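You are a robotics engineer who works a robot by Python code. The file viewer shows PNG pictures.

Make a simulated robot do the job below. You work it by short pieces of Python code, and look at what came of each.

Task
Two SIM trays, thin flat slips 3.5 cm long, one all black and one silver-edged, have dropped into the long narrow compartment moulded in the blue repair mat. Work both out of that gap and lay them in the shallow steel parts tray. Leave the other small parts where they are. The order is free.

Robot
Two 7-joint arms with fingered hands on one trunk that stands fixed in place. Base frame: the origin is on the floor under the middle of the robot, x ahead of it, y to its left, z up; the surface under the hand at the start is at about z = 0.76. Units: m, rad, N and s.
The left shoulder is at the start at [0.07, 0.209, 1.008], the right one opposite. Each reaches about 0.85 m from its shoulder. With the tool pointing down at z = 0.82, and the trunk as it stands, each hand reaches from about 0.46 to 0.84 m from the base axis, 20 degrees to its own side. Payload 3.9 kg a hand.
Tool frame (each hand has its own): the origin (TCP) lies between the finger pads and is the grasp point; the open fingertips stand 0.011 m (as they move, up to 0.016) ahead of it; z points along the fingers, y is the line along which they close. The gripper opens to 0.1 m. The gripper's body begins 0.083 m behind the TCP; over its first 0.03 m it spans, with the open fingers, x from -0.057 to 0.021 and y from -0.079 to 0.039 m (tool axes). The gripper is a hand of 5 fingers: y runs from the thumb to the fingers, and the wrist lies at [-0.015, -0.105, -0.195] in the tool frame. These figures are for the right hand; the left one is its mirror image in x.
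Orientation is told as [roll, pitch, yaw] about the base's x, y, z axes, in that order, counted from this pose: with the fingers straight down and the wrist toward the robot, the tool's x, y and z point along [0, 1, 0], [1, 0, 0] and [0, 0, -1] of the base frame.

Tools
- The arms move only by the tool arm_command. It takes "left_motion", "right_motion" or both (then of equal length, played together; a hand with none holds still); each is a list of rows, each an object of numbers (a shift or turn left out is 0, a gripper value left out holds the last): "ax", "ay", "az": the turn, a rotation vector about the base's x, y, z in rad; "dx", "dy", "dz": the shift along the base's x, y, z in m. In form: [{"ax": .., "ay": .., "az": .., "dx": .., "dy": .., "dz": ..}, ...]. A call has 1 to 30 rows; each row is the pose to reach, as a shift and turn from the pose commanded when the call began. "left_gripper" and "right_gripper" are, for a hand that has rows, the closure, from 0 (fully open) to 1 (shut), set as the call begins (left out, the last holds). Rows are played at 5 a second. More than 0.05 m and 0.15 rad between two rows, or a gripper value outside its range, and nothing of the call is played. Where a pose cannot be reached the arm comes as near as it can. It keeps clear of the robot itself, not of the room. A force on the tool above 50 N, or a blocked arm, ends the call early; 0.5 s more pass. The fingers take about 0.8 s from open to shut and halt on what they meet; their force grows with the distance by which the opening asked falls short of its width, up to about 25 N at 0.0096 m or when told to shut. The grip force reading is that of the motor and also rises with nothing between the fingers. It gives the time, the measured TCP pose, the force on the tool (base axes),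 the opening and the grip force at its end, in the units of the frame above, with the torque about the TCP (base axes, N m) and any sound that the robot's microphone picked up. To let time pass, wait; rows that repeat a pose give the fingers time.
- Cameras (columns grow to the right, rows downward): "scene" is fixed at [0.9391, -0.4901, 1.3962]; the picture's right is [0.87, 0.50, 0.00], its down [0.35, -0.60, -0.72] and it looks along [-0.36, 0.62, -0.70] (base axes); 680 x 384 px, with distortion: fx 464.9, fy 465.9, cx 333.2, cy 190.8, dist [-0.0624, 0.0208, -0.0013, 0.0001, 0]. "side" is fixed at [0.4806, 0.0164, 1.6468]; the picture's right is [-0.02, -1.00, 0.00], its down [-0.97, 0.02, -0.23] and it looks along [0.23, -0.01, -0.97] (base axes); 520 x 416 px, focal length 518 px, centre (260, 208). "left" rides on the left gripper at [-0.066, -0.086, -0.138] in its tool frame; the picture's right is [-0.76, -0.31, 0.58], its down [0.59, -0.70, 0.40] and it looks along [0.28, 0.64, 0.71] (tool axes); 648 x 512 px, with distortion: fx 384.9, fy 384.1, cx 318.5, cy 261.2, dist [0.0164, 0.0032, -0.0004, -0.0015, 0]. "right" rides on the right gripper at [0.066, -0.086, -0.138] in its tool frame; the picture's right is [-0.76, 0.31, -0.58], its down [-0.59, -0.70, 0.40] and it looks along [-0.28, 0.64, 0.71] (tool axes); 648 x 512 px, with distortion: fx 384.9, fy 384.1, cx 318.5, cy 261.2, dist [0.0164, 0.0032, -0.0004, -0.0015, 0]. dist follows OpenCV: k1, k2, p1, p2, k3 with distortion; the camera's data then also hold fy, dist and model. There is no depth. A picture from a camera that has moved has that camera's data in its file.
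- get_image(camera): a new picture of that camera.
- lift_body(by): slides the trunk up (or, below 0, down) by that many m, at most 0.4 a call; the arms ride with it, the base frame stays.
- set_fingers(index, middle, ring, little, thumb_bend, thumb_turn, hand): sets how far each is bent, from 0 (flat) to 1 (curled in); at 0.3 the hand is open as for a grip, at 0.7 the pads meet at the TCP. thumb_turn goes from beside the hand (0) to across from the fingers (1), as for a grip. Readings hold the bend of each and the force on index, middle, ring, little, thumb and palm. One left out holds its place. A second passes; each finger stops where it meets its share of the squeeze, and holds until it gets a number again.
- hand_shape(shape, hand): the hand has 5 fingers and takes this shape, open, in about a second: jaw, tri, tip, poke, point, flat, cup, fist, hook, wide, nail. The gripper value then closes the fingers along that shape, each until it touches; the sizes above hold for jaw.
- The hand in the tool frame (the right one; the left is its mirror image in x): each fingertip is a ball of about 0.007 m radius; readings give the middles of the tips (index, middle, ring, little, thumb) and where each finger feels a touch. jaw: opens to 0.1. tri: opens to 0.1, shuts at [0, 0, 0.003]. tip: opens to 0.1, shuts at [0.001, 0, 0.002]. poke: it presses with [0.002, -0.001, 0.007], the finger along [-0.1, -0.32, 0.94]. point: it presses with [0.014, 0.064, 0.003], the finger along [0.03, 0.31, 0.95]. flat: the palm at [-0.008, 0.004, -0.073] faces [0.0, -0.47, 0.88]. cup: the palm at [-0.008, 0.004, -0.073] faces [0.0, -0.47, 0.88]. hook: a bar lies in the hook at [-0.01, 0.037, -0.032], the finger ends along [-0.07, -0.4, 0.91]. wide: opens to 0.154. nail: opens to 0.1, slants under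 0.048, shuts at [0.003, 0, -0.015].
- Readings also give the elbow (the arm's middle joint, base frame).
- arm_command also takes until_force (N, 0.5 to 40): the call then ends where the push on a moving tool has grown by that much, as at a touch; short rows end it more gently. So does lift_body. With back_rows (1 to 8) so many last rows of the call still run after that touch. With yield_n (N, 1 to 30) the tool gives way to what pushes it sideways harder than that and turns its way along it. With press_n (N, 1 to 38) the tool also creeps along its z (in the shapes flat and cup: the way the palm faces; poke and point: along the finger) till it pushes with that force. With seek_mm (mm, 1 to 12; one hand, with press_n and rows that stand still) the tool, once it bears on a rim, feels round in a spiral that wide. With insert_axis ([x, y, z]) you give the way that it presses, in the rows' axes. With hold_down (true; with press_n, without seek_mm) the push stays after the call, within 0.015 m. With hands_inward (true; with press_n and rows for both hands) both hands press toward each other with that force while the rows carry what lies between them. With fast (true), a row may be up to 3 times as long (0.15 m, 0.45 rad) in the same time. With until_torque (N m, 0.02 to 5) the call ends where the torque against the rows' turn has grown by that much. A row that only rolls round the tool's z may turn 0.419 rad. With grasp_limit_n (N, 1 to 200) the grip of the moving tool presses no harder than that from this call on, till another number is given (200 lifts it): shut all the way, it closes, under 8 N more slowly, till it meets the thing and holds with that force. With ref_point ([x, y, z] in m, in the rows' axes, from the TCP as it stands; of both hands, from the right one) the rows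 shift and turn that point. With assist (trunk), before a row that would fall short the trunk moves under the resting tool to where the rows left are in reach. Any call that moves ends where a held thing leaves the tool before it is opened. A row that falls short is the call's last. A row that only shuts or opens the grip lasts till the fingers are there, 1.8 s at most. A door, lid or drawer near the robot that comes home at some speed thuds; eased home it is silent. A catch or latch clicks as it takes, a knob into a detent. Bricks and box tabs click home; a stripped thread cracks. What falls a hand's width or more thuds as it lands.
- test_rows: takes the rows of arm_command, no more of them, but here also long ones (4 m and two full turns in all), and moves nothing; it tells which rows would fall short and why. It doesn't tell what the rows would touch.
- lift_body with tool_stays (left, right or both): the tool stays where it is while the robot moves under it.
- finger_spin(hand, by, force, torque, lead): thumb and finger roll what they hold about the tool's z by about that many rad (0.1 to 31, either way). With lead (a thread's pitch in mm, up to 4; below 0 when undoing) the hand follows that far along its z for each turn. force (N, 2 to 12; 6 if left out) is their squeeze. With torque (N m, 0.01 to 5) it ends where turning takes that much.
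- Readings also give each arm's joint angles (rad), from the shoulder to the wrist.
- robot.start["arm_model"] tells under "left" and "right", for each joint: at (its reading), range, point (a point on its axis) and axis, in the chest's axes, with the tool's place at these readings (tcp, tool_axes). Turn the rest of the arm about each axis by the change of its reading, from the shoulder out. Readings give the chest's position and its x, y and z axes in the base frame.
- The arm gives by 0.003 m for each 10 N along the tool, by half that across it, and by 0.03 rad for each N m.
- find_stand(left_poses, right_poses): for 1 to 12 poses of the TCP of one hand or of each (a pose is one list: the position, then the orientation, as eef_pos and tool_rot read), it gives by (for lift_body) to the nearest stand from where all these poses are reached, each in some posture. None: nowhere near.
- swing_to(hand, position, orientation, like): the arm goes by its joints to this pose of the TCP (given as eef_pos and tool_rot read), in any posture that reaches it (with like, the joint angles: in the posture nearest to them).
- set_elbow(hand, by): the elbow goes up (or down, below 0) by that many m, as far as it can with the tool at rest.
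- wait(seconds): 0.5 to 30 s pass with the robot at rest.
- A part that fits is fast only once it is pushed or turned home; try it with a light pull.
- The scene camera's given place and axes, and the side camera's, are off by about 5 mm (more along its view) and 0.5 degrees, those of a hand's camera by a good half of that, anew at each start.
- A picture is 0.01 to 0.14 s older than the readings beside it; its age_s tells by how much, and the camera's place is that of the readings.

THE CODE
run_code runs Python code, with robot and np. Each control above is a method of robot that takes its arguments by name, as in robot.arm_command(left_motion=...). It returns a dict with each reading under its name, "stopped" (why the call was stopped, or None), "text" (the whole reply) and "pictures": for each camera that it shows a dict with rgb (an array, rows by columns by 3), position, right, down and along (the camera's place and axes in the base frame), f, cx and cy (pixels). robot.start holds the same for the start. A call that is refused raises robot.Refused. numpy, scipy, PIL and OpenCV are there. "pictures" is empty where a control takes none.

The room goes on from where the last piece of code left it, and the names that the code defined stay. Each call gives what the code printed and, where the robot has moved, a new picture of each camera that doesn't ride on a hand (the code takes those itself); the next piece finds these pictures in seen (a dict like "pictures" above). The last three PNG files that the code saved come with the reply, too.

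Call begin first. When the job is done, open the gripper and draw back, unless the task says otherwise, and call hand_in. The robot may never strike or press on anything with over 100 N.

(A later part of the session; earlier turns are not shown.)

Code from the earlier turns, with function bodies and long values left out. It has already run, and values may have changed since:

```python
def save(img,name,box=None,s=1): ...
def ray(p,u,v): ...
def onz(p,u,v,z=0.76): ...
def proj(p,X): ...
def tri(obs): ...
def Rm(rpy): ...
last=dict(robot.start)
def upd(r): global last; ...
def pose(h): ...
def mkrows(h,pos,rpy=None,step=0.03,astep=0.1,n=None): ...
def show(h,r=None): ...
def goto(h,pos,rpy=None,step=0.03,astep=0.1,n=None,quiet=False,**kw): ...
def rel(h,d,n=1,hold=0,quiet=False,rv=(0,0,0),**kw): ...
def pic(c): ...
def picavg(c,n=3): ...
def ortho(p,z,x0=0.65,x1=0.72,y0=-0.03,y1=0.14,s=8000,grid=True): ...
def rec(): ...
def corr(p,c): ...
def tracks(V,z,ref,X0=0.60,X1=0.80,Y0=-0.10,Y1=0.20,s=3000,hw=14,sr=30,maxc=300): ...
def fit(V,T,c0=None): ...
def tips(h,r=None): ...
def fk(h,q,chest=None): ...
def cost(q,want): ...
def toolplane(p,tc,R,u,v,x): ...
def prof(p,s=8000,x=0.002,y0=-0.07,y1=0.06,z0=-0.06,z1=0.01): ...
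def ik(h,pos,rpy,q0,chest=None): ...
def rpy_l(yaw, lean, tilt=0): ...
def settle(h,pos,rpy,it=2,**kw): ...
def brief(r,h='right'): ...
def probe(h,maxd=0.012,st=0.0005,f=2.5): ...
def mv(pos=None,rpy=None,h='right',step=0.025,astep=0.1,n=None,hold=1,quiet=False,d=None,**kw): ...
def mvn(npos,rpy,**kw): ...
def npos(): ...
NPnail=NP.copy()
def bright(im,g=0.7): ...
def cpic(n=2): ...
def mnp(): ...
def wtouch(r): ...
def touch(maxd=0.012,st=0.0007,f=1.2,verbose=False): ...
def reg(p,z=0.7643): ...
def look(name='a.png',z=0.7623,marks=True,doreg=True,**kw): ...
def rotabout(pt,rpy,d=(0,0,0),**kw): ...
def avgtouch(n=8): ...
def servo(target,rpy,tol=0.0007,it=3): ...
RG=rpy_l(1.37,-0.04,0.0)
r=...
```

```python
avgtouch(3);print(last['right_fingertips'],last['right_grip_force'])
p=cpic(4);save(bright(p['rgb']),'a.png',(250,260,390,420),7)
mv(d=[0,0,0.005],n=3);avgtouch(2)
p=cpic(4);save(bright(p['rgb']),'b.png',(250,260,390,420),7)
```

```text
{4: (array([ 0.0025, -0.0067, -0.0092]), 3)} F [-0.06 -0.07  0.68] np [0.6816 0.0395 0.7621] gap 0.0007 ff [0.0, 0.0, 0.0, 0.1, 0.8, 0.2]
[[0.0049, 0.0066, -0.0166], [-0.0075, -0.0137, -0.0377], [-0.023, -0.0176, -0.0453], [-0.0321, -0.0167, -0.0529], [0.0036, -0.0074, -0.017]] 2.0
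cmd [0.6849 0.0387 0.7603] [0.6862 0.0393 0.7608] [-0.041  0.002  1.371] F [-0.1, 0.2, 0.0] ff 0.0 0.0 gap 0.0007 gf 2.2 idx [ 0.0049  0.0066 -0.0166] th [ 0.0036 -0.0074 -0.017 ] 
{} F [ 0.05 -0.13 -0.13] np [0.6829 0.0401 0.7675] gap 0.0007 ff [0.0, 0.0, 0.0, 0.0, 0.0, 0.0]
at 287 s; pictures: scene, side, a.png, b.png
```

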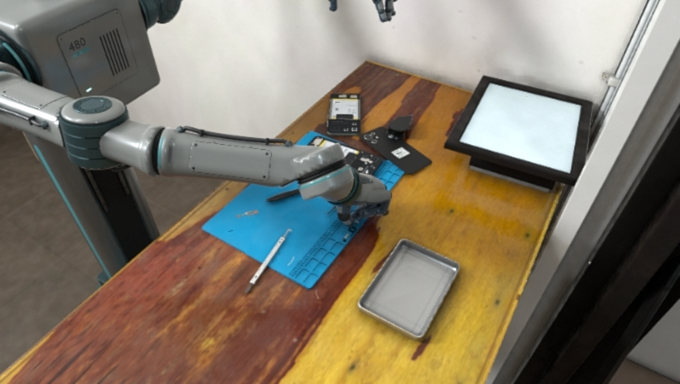

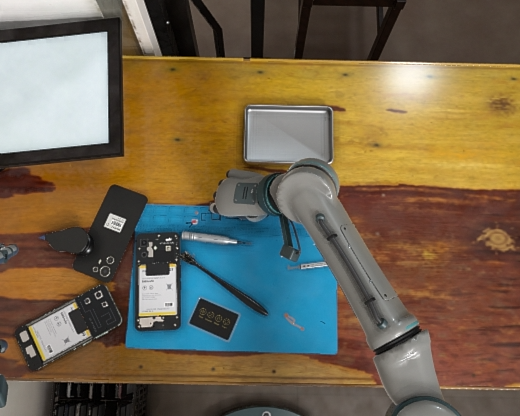

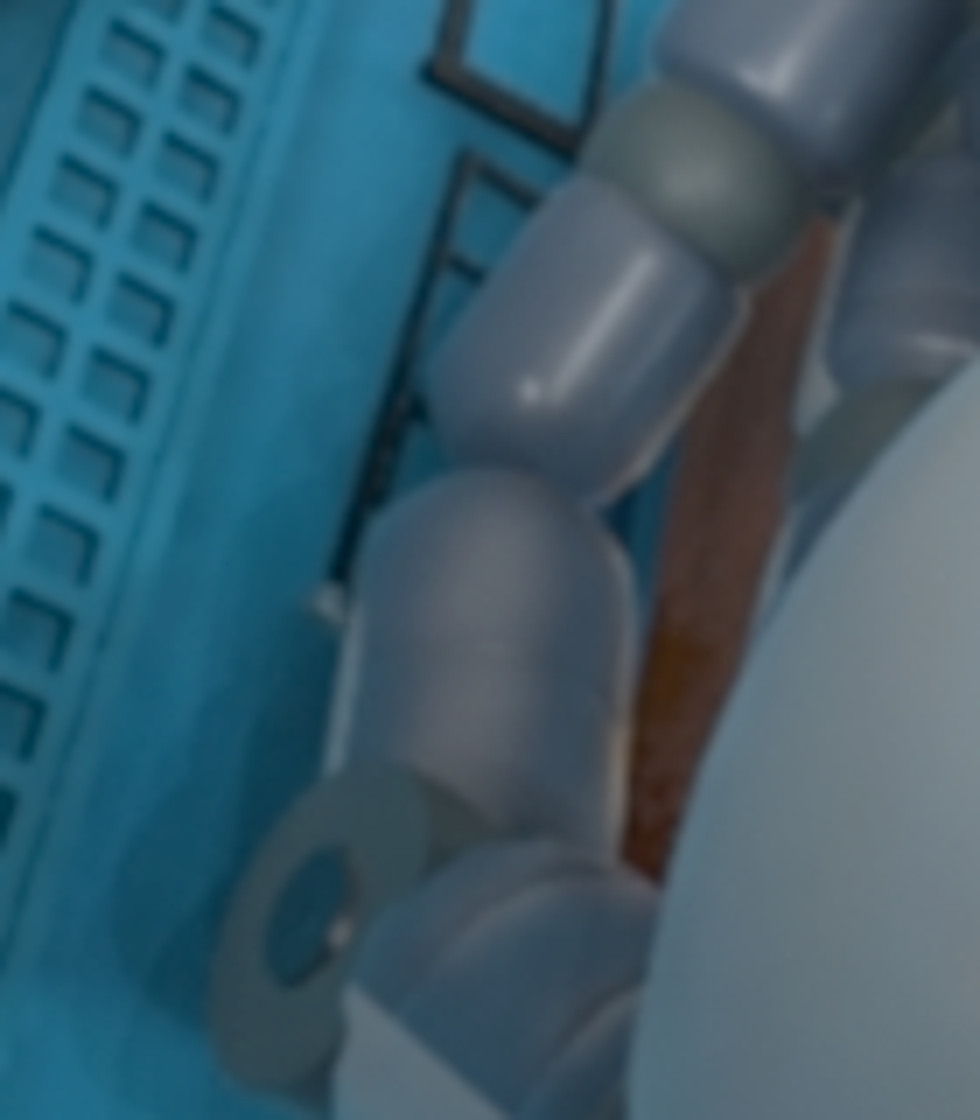

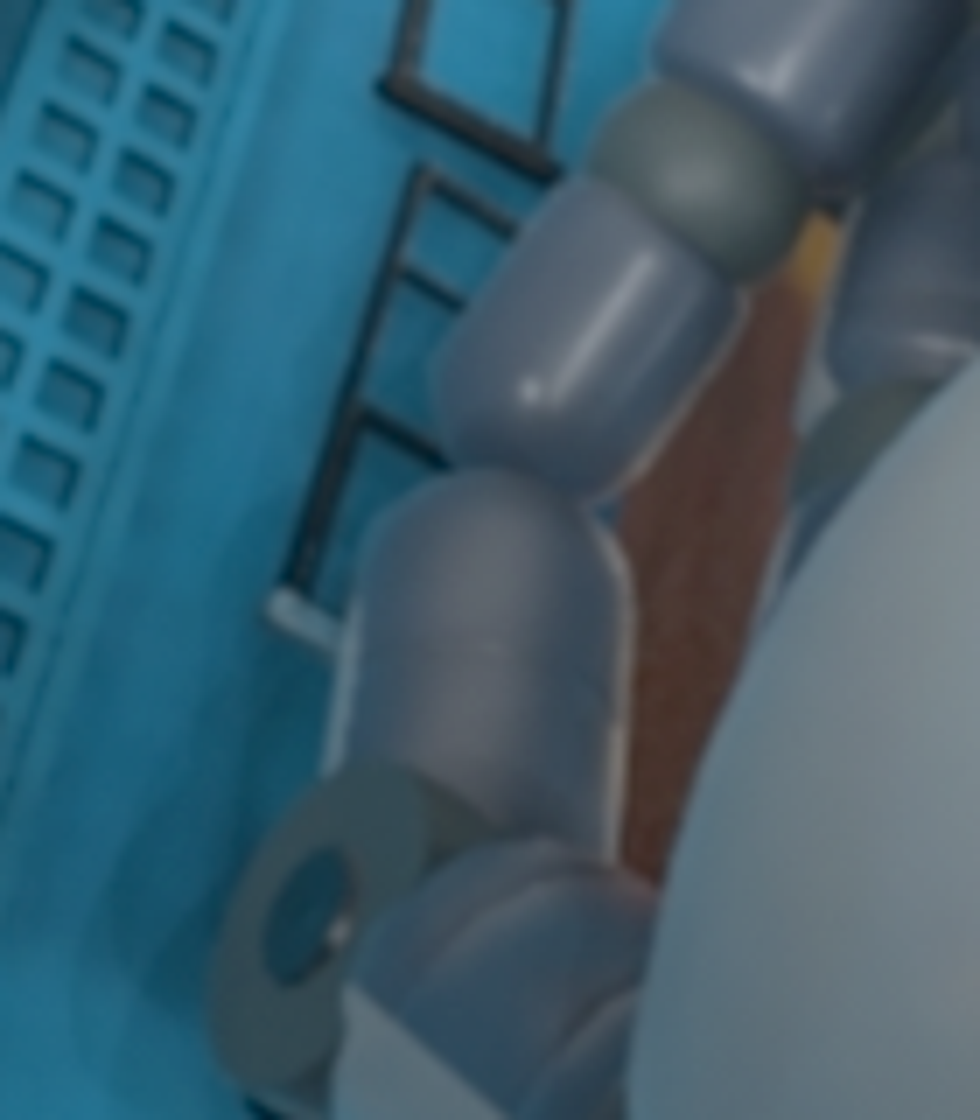

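```python
mv(d=[0,0,0.003],quiet=True,right_gripper=0.865,hold=4)
RG=rpy_l(1.37,-0.03,-0.015)
mvn([0.6828,0.039,0.7665],RG);p=look('a.png')
servo([0.6836,0.0385,0],RG)
r=touch(verbose=True,f=1.5,st=0.0006)
p=look('b.png')
```

```text
cmd [0.686  0.0385 0.7596] [0.686  0.0389 0.7609] [-0.029 -0.009  1.373] F [0.8, 0.0, -0.8] ff 0.1 0.0 gap 0.0142 gf 0.0 idx [ 0.0044  0.0136 -0.0146] th [ 0.0025 -0.015  -0.015 ] 
reg [ 0.0015 -0.0015  0.    ] 0.72 true np [0.6843 0.038  0.7678]
  servo [0.6843 0.038  0.7678] 0.72
  servo [0.6846 0.038  0.7678] 0.72
  servo [0.6843 0.0408 0.7654] 0.67
[0.6821 0.0381 0.7657] [0.0, 0.0, 0.1, 0.0, 0.1, 0.1]
[0.682  0.0383 0.7658] [0.0, 0.0, 0.1, 0.0, 0.1, 0.1]
[0.682  0.0373 0.7648] [0.0, 0.1, 0.0, 0.1, 0.0, 0.1]
[0.6819 0.0374 0.7648] [0.1, 0.1, 0.0, 0.0, 0.0, 0.0]
[0.6823 0.038  0.7633] [0.0, 0.1, 0.0, 0.0, 0.0, 0.0]
[0.6811 0.0386 0.7624] [0.2, 0.0, 0.0, 0.0, 0.0, 0.0]
[0.6815 0.0386 0.7624] [0.1, 0.0, 0.1, 0.1, 0.0, 0.0]
[0.6816 0.0385 0.7624] [0.1, 0.0, 0.0, 0.0, 0.1, 0.1]
[0.6819 0.0389 0.7615] [1.8, 0.0, 0.0, 0.1, 0.0, 0.0]
cmd np [0.6809 0.038  0.7611] meas np [0.6819 0.0389 0.7615] rot [-0.029, -0.009, 1.372] ff [1.8, 0.0, 0.0, 0.1, 0.0, 0.0] F [0.2, 0.7, 2.1] gap 0.0141
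  touch [(0, array([ 0.0068,  0.0119, -0.0065]), array([0.6806, 0.0513, 0.761 ]))]
reg [0.0011 0.0009 0.    ] 0.65 true np [0.6831 0.0397 0.7615]
at 296 s; pictures: scene, side, a.png, b.png
```

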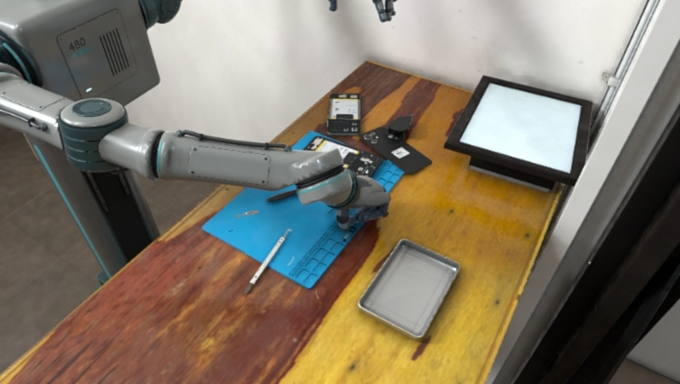

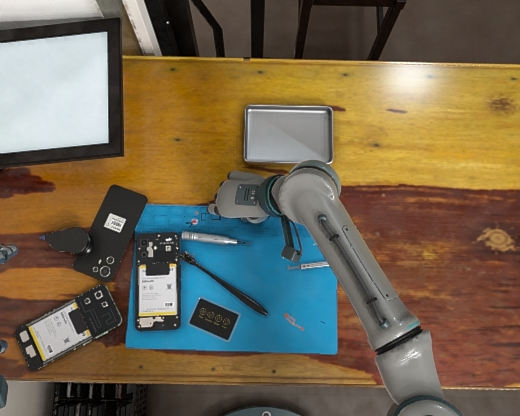

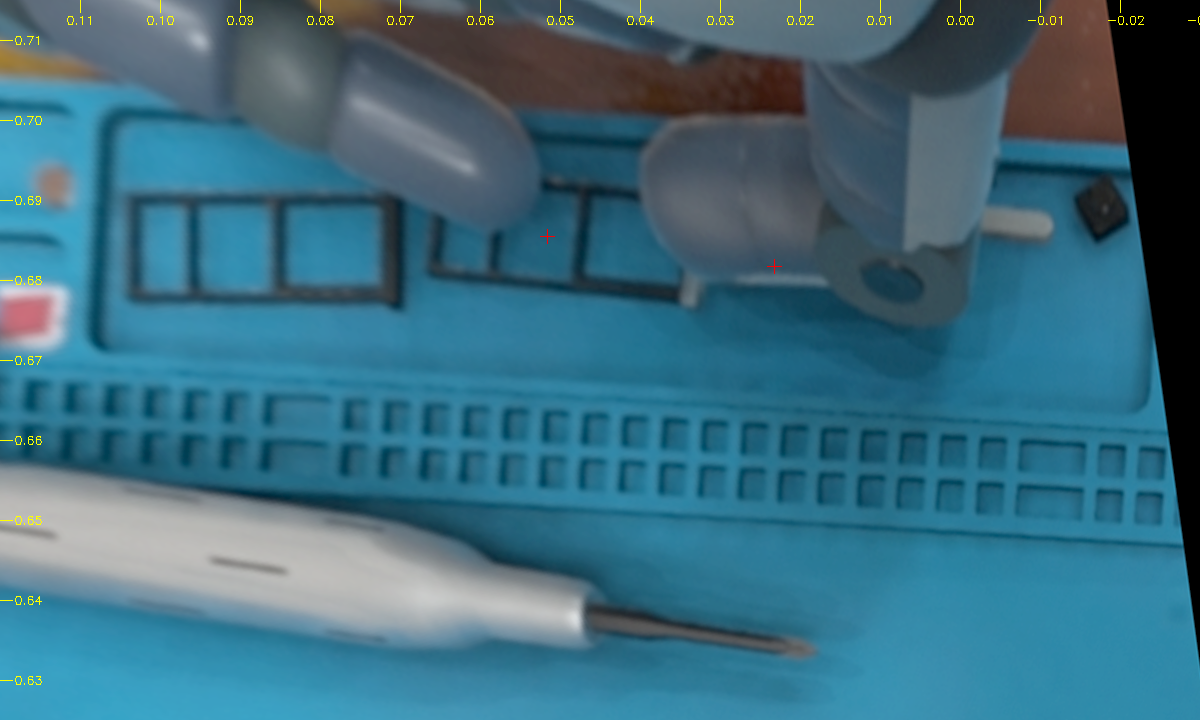

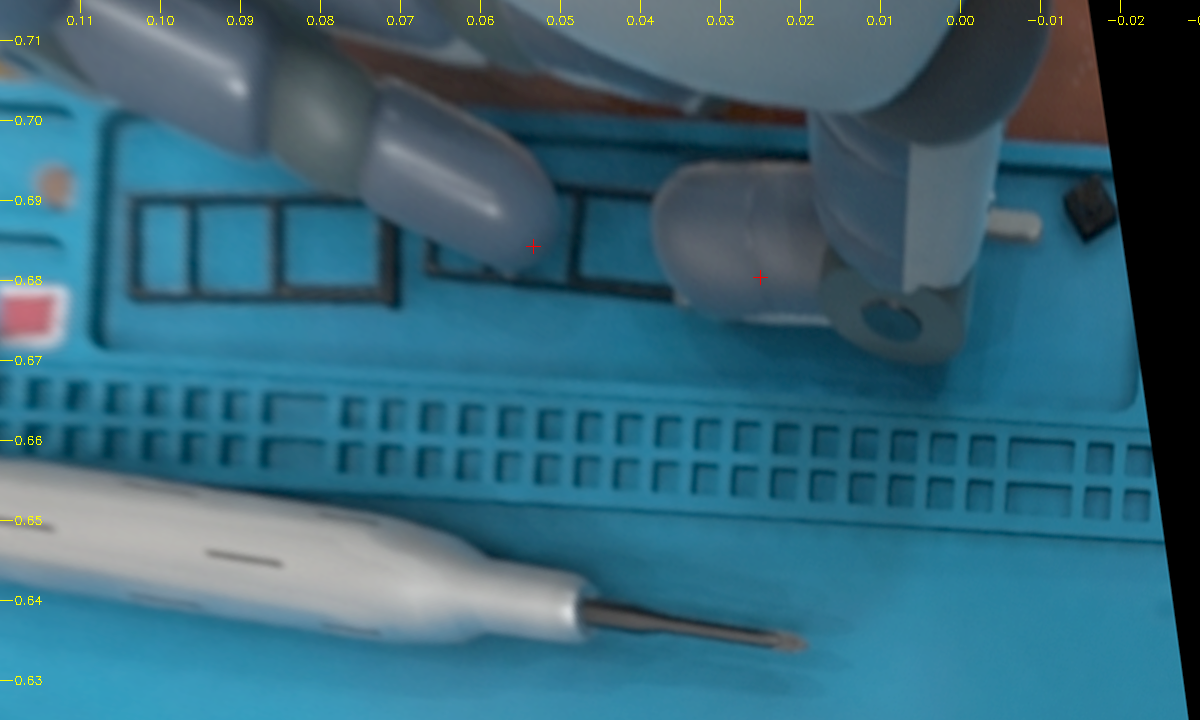

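```python
r=mv(right_gripper=0.895,hold=5);print(wtouch(r))
RG=rpy_l(1.28,-0.01,-0.015)
r=rotabout([0.684,0.040,0.761],RG,d=[-0.004,-0.0005,0],n=8);print(mnp(),wtouch(r))
p=look('b.png')
```

```text
cmd [0.684  0.0375 0.7542] [0.6847 0.0383 0.7548] [-0.031 -0.009  1.373] F [-0.8, 0.2, 1.7] ff 2.0 0.2 gap 0.0102 gf 0.0 idx [ 0.0036  0.0131 -0.0148] th [ 0.0024 -0.0136 -0.0149] 
[(0, array([ 0.0068,  0.011 , -0.0064]), array([0.68  , 0.0504, 0.7611]))]
cmd [0.6797 0.037  0.7542] [0.6799 0.0371 0.7561] [-0.014 -0.013  1.285] F [1.3, -0.3, 2.0] ff 2.1 0.0 gap 0.0115 gf 0.1 idx [ 0.003   0.0134 -0.015 ] th [ 0.0024 -0.0136 -0.0149] 
[0.6769 0.0379 0.7631] [(0, array([ 0.007 ,  0.0122, -0.0063]), array([0.6765, 0.0507, 0.7625]))]
reg [ 0.002  -0.0003  0.    ] 0.68 true np [0.6789 0.0376 0.7631]
at 299 s; pictures: scene, side, b.png
```

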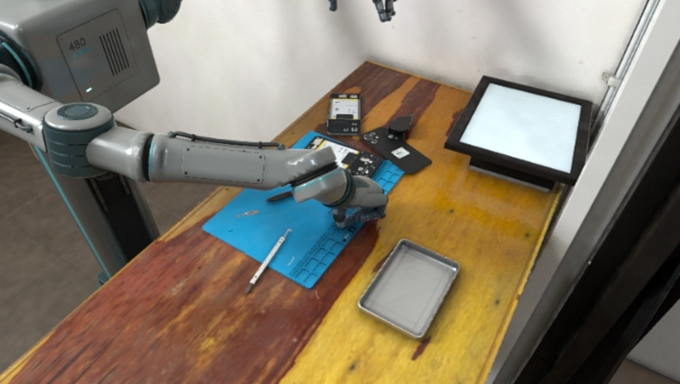

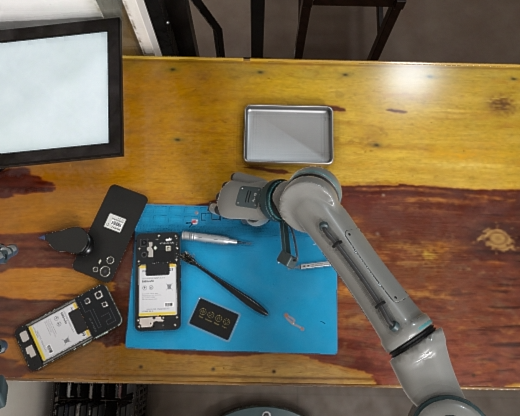

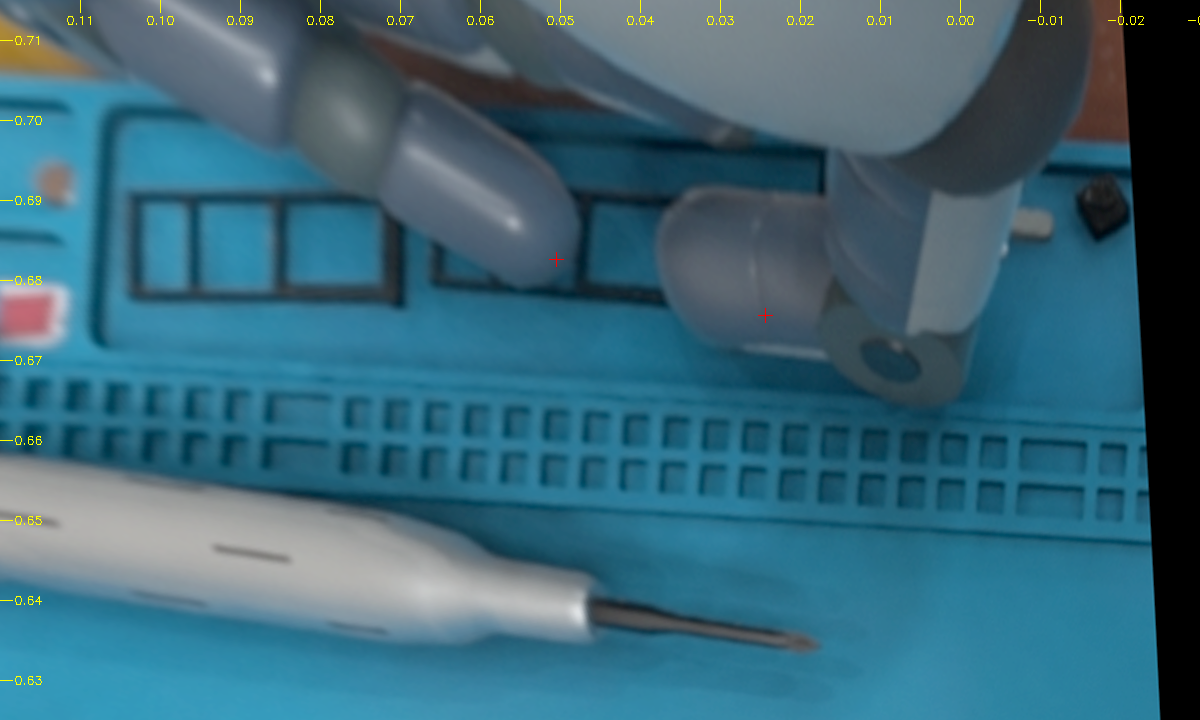

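```python
mv(d=[0,0,0.012],n=2,quiet=True);mv(right_gripper=0.76,hold=4)
NPc=np.array([0.0062,0.0175,-0.0063]);NP=NPc.copy()
RC=rpy_l(1.4,-0.3,0.13)
mvn([0.680,0.02,0.79],RC,quiet=True);p=look('a.png')
mvn([0.680,0.0395,0.772],RC,quiet=True);mvn([0.680,0.0395,0.766],RC)
servo([0.6815,0.0395,0],RC)
r=touch(verbose=True,f=0.5,st=0.0006)
p=look('b.png')
```

```text
cmd [0.6797 0.037  0.7662] [0.6808 0.0382 0.7655] [-0.014 -0.013  1.285] F [0.0, -0.1, 0.5] ff 0.0 0.1 gap 0.0237 gf 0.0 idx [ 0.004   0.0192 -0.0143] th [ 0.0034 -0.02   -0.0145] 
reg [ 0.0008 -0.0006  0.    ] 0.81 true np [0.6818 0.0201 0.7904]
cmd [0.6839 0.0204 0.764 ] [0.6851 0.0217 0.7646] [-0.3    0.123  1.359] F [0.5, 0.2, -1.2] ff 0.1 0.1 gap 0.0237 gf 0.1 idx [ 0.004   0.0192 -0.0143] th [ 0.0034 -0.02   -0.0145] 
  servo [0.6822 0.0398 0.7666] 0.66
  servo [0.6816 0.04   0.7659] 0.64
[0.6802 0.04   0.7649] [0.0, 0.1, 0.1, 0.0, 0.1, 0.0]
[0.6807 0.039  0.7659] [0.0, 0.0, 0.0, 0.0, 0.0, 0.0]
[0.6807 0.0389 0.7658] [0.0, 0.0, 0.1, 0.0, 0.0, 0.1]
[0.6804 0.0403 0.7629] [0.1, 0.1, 0.1, 0.0, 0.2, 0.1]
[0.6824 0.0399 0.7619] [0.1, 0.1, 0.1, 0.0, 0.0, 0.0]
[0.6811 0.0393 0.763 ] [0.0, 0.0, 0.0, 0.0, 0.0, 0.1]
[0.6801 0.0395 0.7619] [1.1, 0.0, 0.0, 0.0, 0.0, 0.1]
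cmd np [0.6794 0.0392 0.7618] meas np [0.6801 0.0395 0.7619] rot [-0.301, 0.123, 1.359] ff [1.1, 0.0, 0.0, 0.0, 0.0, 0.1] F [0.8, -0.2, 1.1] gap 0.0234
  touch [(0, array([ 0.0054,  0.0183, -0.0058]), array([0.6812, 0.0401, 0.7616]))]
reg [0.0025 0.001  0.    ] 0.58 true np [0.6826 0.0405 0.7619]
at 309 s; pictures: scene, side, a.png, b.png
```

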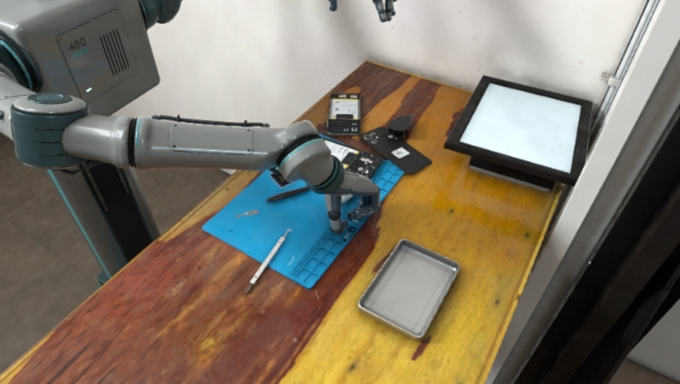

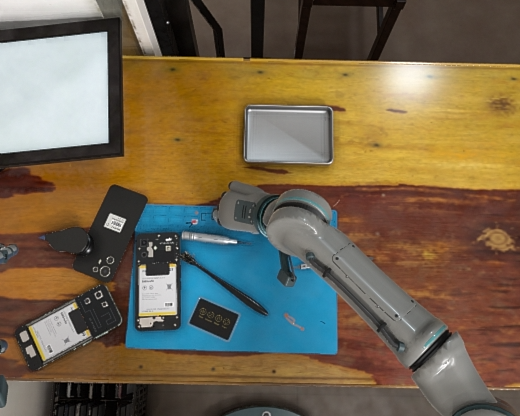

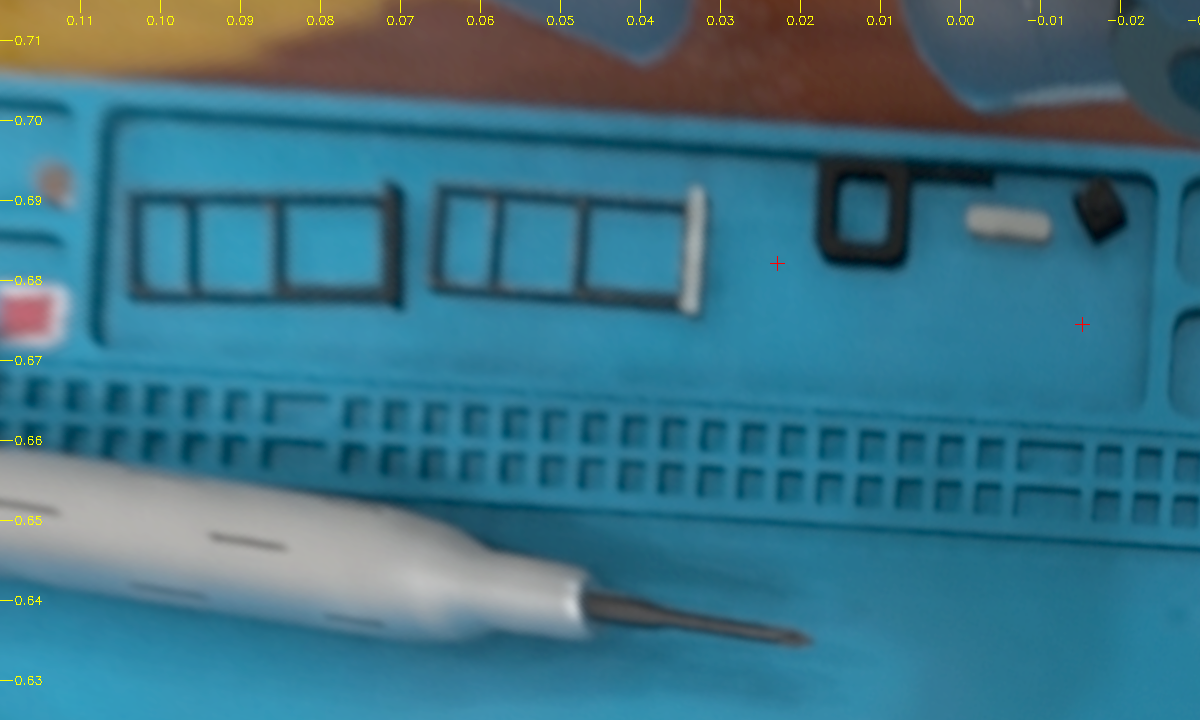

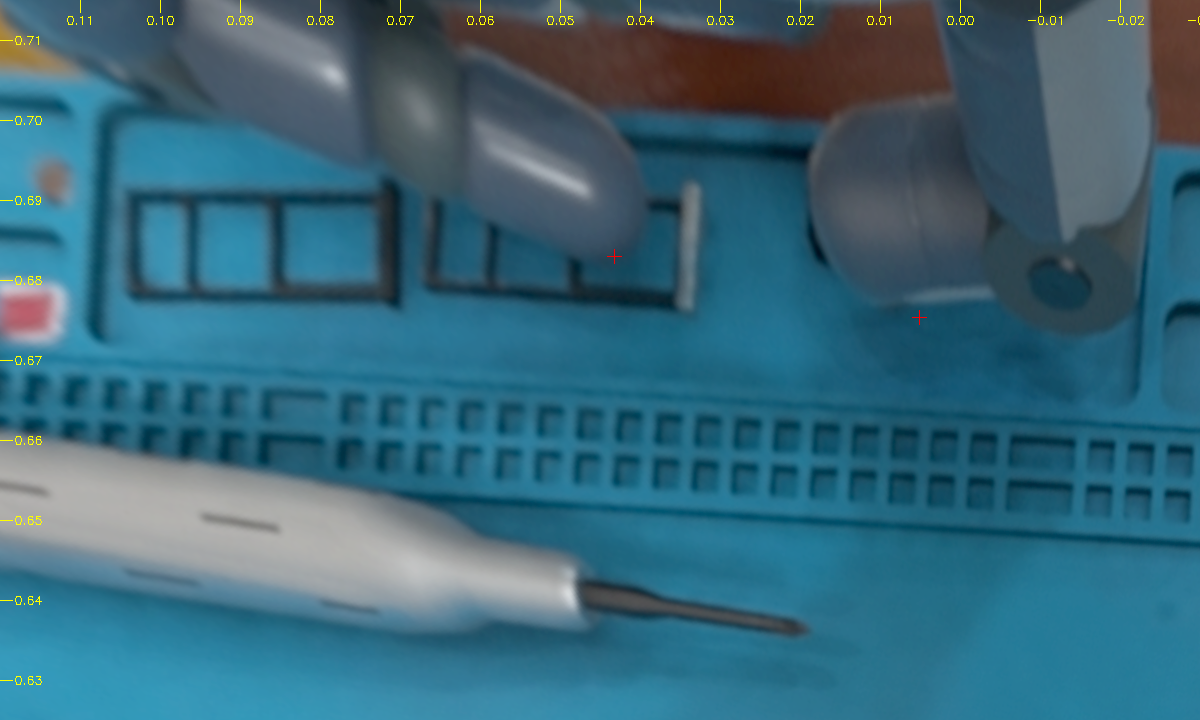

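```python
r=mv(d=[-0.004,-0.001,0],n=4);print(mnp(),wtouch(r))
r=mv(d=[-0.0035,0,0],n=4);print(mnp(),wtouch(r))
p=look('b.png')
```

```text
cmd [0.6793 0.0191 0.7598] [0.6806 0.0199 0.7604] [-0.302  0.126  1.359] F [2.0, 0.0, 2.8] ff 2.4 0.0 gap 0.0247 gf 0.1 idx [ 0.0036  0.0206 -0.0138] th [ 0.0034 -0.02   -0.0145] 
[0.6767 0.039  0.7623] [(0, array([ 0.0067,  0.0187, -0.0061]), array([0.6766, 0.0402, 0.7619]))]
cmd [0.6758 0.0191 0.7598] [0.6775 0.0207 0.7601] [-0.306  0.125  1.36 ] F [1.7, 0.6, 3.1] ff 2.6 0.0 gap 0.0236 gf 0.1 idx [ 0.0036  0.0206 -0.0138] th [ 0.0034 -0.02   -0.0145] 
[0.6736 0.0398 0.762 ] [(0, array([ 0.007 ,  0.0192, -0.0056]), array([0.6734, 0.0415, 0.7609]))]
reg [0.0024 0.0004 0.    ] 0.57 true np [0.676  0.0402 0.762 ]
at 311 s; pictures: scene, side, b.png
```

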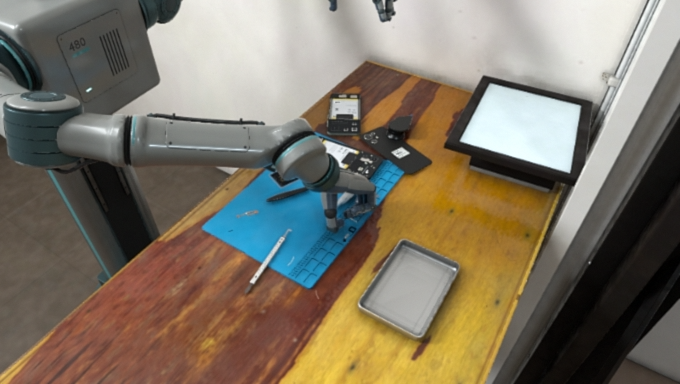

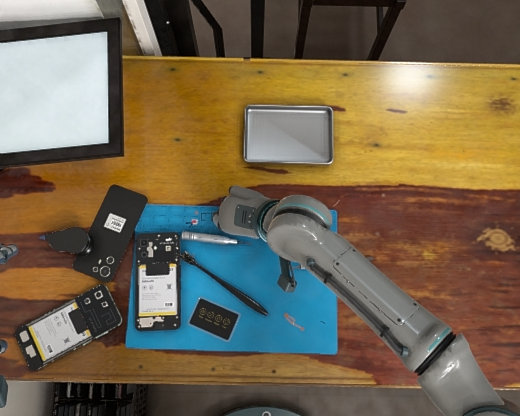

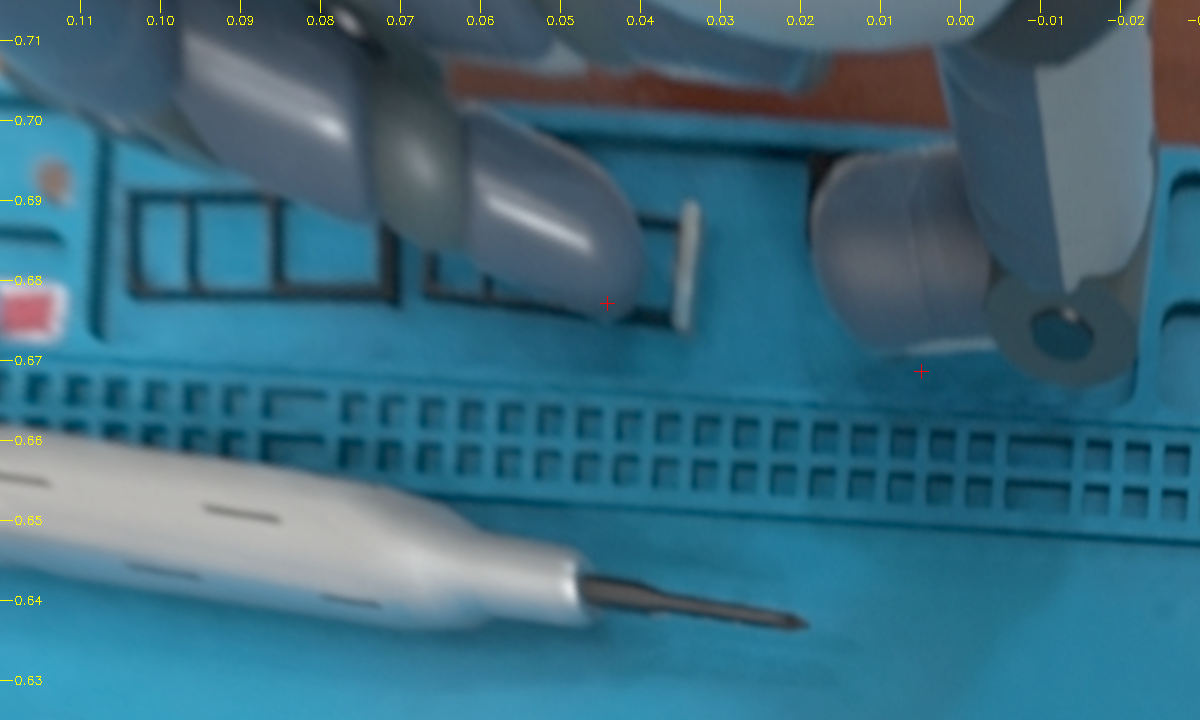

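```python
r=mv(d=[-0.004,-0.0005,0.0003],n=4);print(mnp(),wtouch(r))
mv(d=[0.001,0,0.010],n=3,quiet=True)
NP=NPnail.copy()
mvn([0.684,0.0,0.80],[0,0,0.5],quiet=True,right_gripper=0.865);p=look('a.png')
```

```text
cmd [0.6718 0.0186 0.7601] [0.6737 0.0197 0.7608] [-0.306  0.127  1.36 ] F [-0.2, 0.3, 0.1] ff 0.1 0.1 gap 0.0234 gf 0.0 idx [ 0.0031  0.0187 -0.0134] th [ 0.0034 -0.02   -0.0145] 
[0.6698 0.0388 0.7627] []
reg [-0.0004 -0.0011  0.    ] 0.86 true np [ 0.6847 -0.0009  0.8029]
at 316 s; pictures: scene, side, a.png
```

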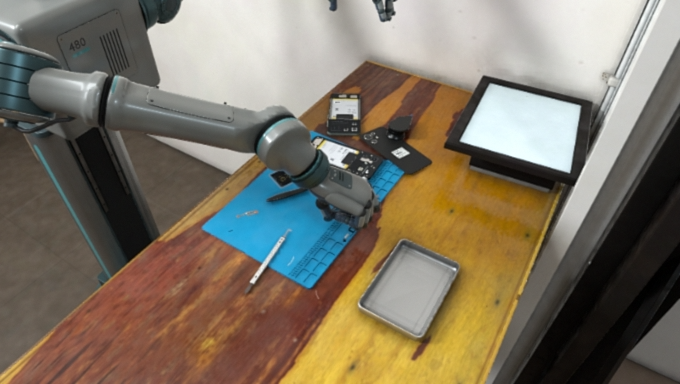

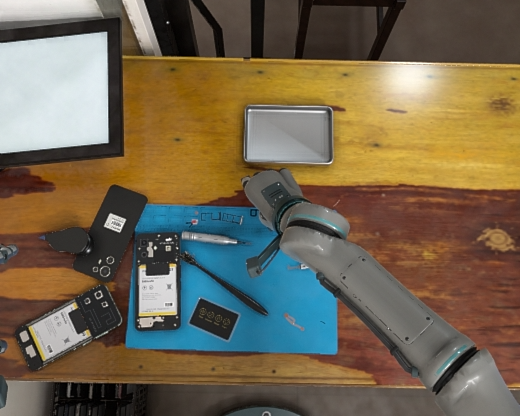

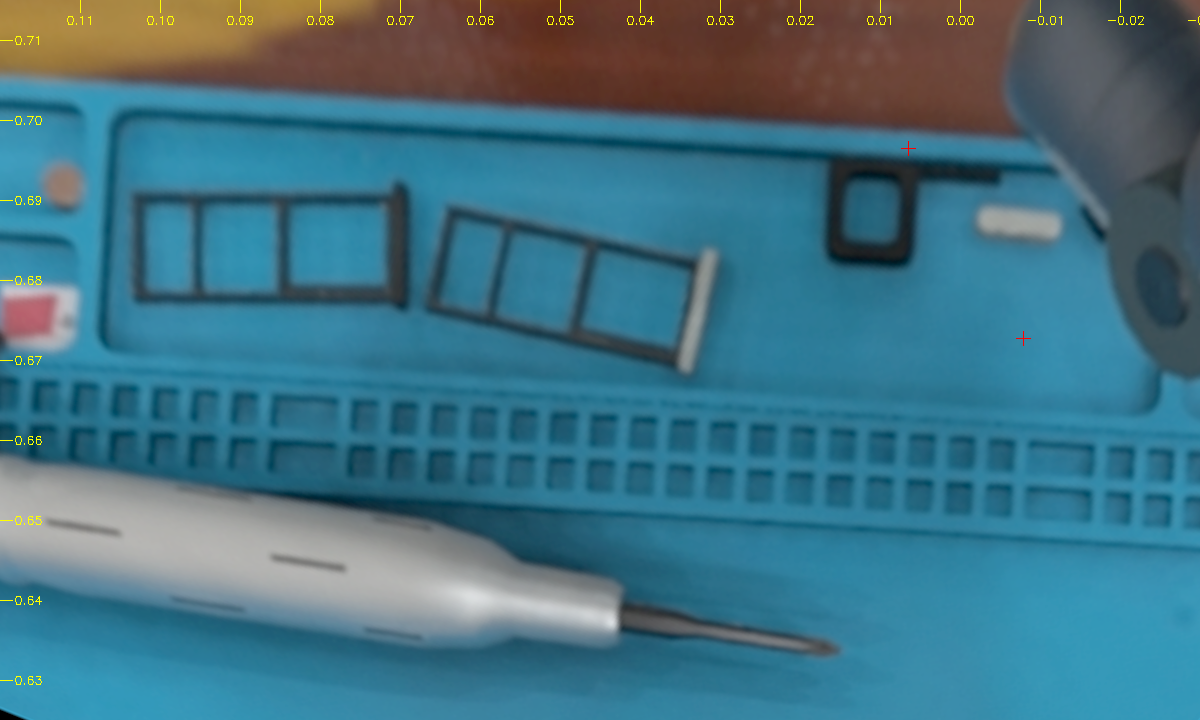

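```python
RG=rpy_l(1.37,-0.07,-0.045)
mvn([0.6765,0.0385,0.79],RG,quiet=True)
mvn([0.6765,0.0385,0.767],RG)
servo([0.6779,0.0383,0],RG)
r=touch(verbose=True,f=2.5,st=0.0006)
avgtouch(3)
p=look('b.png')
```

```text
cmd [0.68   0.0381 0.7602] [0.6795 0.0366 0.7617] [-0.071 -0.045  1.373] F [-0.2, -0.3, -0.1] ff 0.0 0.1 gap 0.0134 gf 0.1 idx [ 0.0039  0.0138 -0.015 ] th [ 0.0026 -0.0139 -0.0149] 
  servo [0.6775 0.0372 0.7685] 0.65
  servo [0.6793 0.0394 0.7669] 0.65
  servo [0.6782 0.0379 0.7678] 0.66
[0.676  0.0391 0.7676] [0.1, 0.0, 0.1, 0.0, 0.1, 0.0]
[0.6765 0.0392 0.7672] [0.0, 0.0, 0.0, 0.0, 0.0, 0.0]
[0.6764 0.0391 0.7674] [0.1, 0.1, 0.1, 0.0, 0.1, 0.0]
[0.6757 0.0381 0.7649] [0.0, 0.0, 0.0, 0.1, 0.1, 0.1]
[0.6757 0.0382 0.7649] [0.0, 0.0, 0.0, 0.0, 0.1, 0.1]
[0.6766 0.0383 0.7634] [0.0, 0.1, 0.0, 0.0, 0.0, 0.0]
[0.6766 0.0383 0.7633] [0.1, 0.1, 0.0, 0.0, 0.0, 0.0]
[0.6769 0.0389 0.7641] [0.0, 0.0, 0.1, 0.0, 0.1, 0.1]
[0.6769 0.039  0.7637] [0.5, 0.0, 0.1, 0.0, 0.4, 0.0]
[0.6769 0.039  0.7637] [0.8, 0.1, 0.0, 0.1, 0.5, 0.0]
[0.6766 0.0388 0.7636] [1.9, 0.0, 0.0, 0.0, 0.9, 0.1]
cmd np [0.6757 0.0384 0.7604] meas np [0.6766 0.0388 0.7636] rot [-0.073, -0.046, 1.37] ff [1.9, 0.0, 0.0, 0.0, 0.9, 0.1] F [-0.4, -0.4, 2.5] gap 0.0143
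  touch [(0, array([ 0.0068,  0.0135, -0.0059]), array([0.6757, 0.0528, 0.7628])), (4, array([ 0.0011, -0.0145, -0.0072]), array([0.6756, 0.0242, 0.7632]))]
{0: (array([ 0.0057,  0.0127, -0.006 ]), 3), 4: (array([ 0.003 , -0.0149, -0.007 ]), 3)} F [ 0.18 -0.41  2.64] np [0.6766 0.0387 0.7637] gap 0.014 ff [2.2, 0.1, 0.0, 0.0, 0.5, 0.0]
reg [ 0.0005 -0.0014  0.    ] 0.62 true np [0.6771 0.0373 0.7637]
at 328 s; pictures: scene, side, b.png
```

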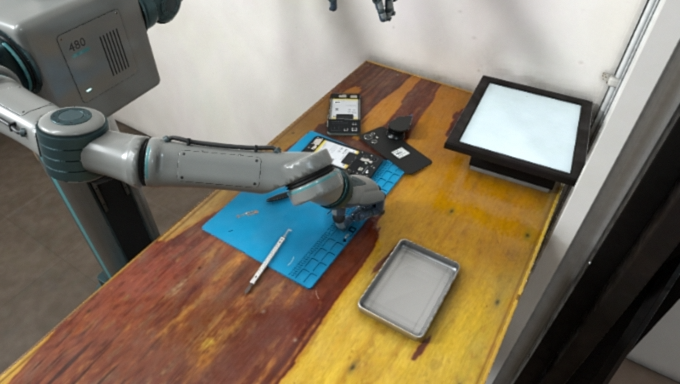

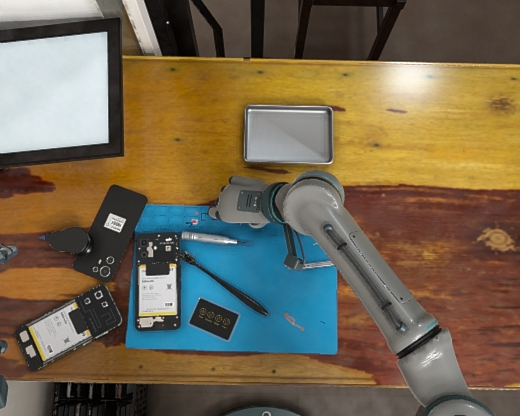

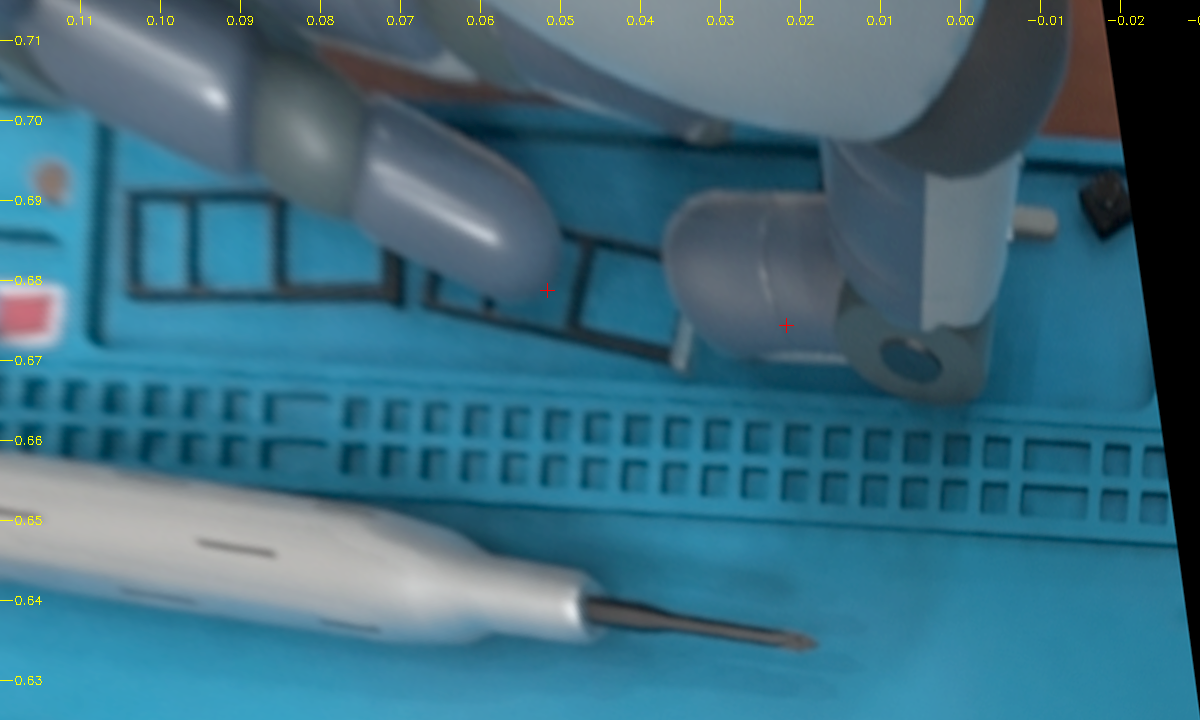

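```python
r=mv(right_gripper=1.0,grasp_limit_n=3,press_n=3,hold=10);print(mnp(),wtouch(r))
avgtouch(5)
p=look('a.png')
```

```text
cmd [0.6786 0.0391 0.7557] [0.6786 0.0391 0.7557] [-0.073 -0.046  1.372] F [0.5, 0.1, 1.7] ff 4.2 2.9 gap 0.0089 gf 3.0 idx [ 0.0041  0.0115 -0.0158] th [ 0.0016 -0.012  -0.015 ] 
[0.6751 0.0395 0.7625] [(0, array([ 0.0021,  0.01  , -0.0078]), array([0.6779, 0.0491, 0.7638])), (4, array([-0.0008, -0.0066, -0.0091]), array([0.6773, 0.0322, 0.7645]))]
{0: (array([ 0.0023,  0.0098, -0.0076]), 5), 4: (array([-0.0011, -0.006 , -0.008 ]), 5)} F [0.45 0.19 2.8 ] np [0.6751 0.0395 0.7624] gap 0.0089 ff [3.9, 0.1, 0.1, 0.0, 2.8, 0.0]
reg [ 0.0024 -0.0006  0.    ] 0.62 true np [0.6775 0.0389 0.7624]
at 333 s; pictures: scene, side, a.png
```

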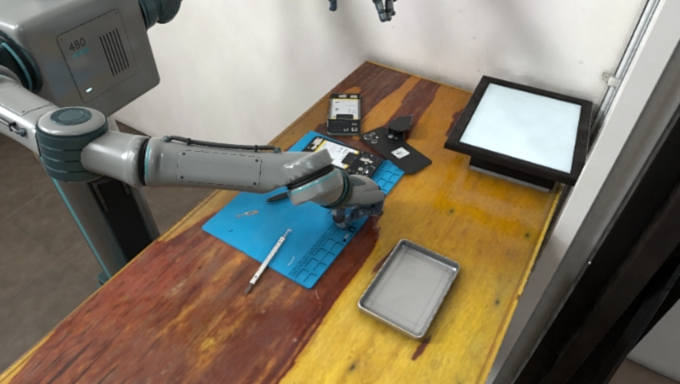

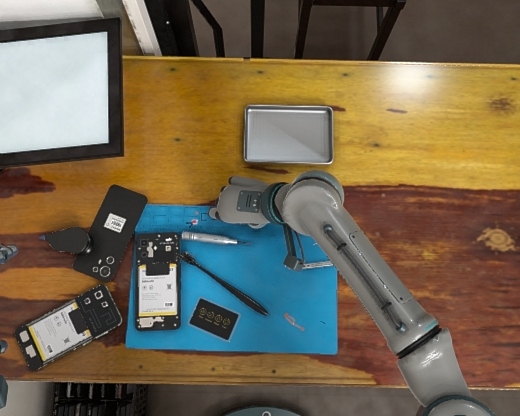

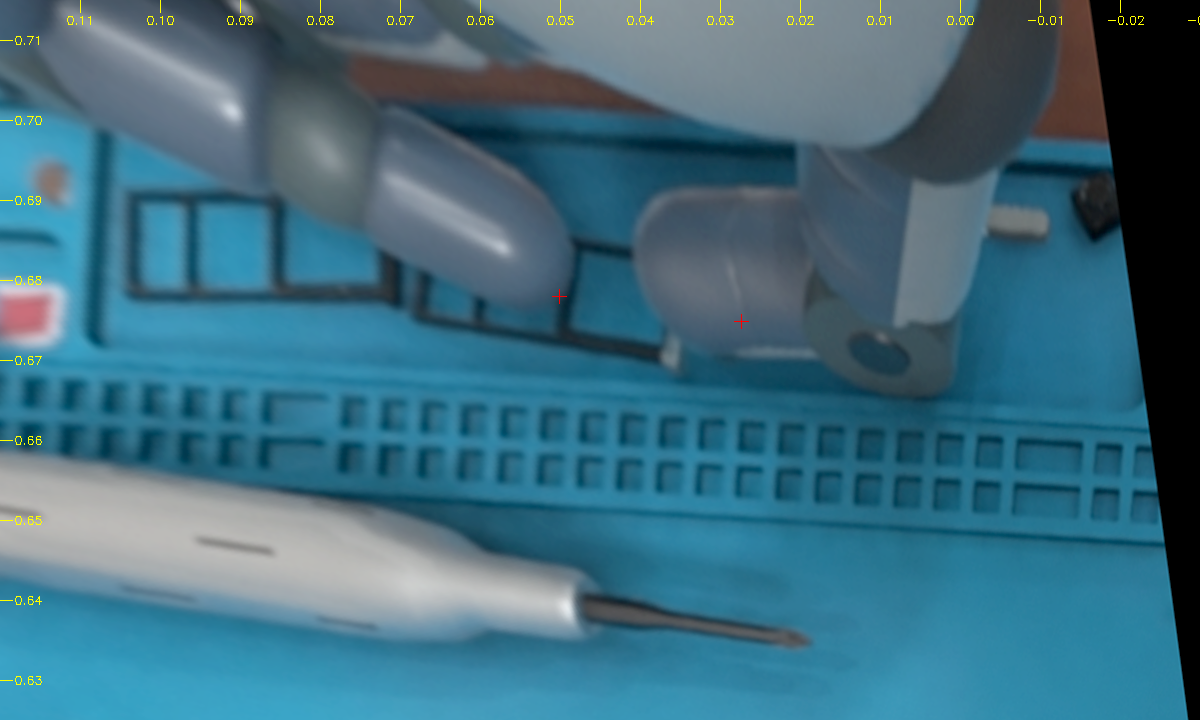

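```python
for i in range(8):
    r=mv(d=[0,0,0.0005],quiet=True)
    if r['stopped']: print(r['stopped']);break
    avgtouch(2)
    if last['right_finger_gap']<0.006: break
p=look('a.png')
```

```text
{0: (array([ 0.0018,  0.0099, -0.0078]), 2), 4: (array([-0.0007, -0.006 , -0.0087]), 2)} F [0.46 0.2  2.64] np [0.675  0.0395 0.7624] gap 0.0089 ff [3.9, 0.0, 0.1, 0.0, 2.8, 0.0]
{0: (array([ 0.0011,  0.0097, -0.0069]), 2), 4: (array([-0.0008, -0.0061, -0.0083]), 2)} F [-0.04  0.26  0.71] np [0.675  0.0395 0.7627] gap 0.0089 ff [2.6, 0.1, 0.0, 0.1, 2.3, 0.0]
{} F [ 0.15 -0.4   0.24] np [0.675  0.0395 0.7628] gap 0.0001 ff [0.0, 0.0, 0.0, 0.0, 0.0, 0.1]
reg [ 0.0025 -0.0008  0.    ] 0.58 true np [0.6775 0.0388 0.7628]
at 339 s; pictures: scene, side, a.png
```

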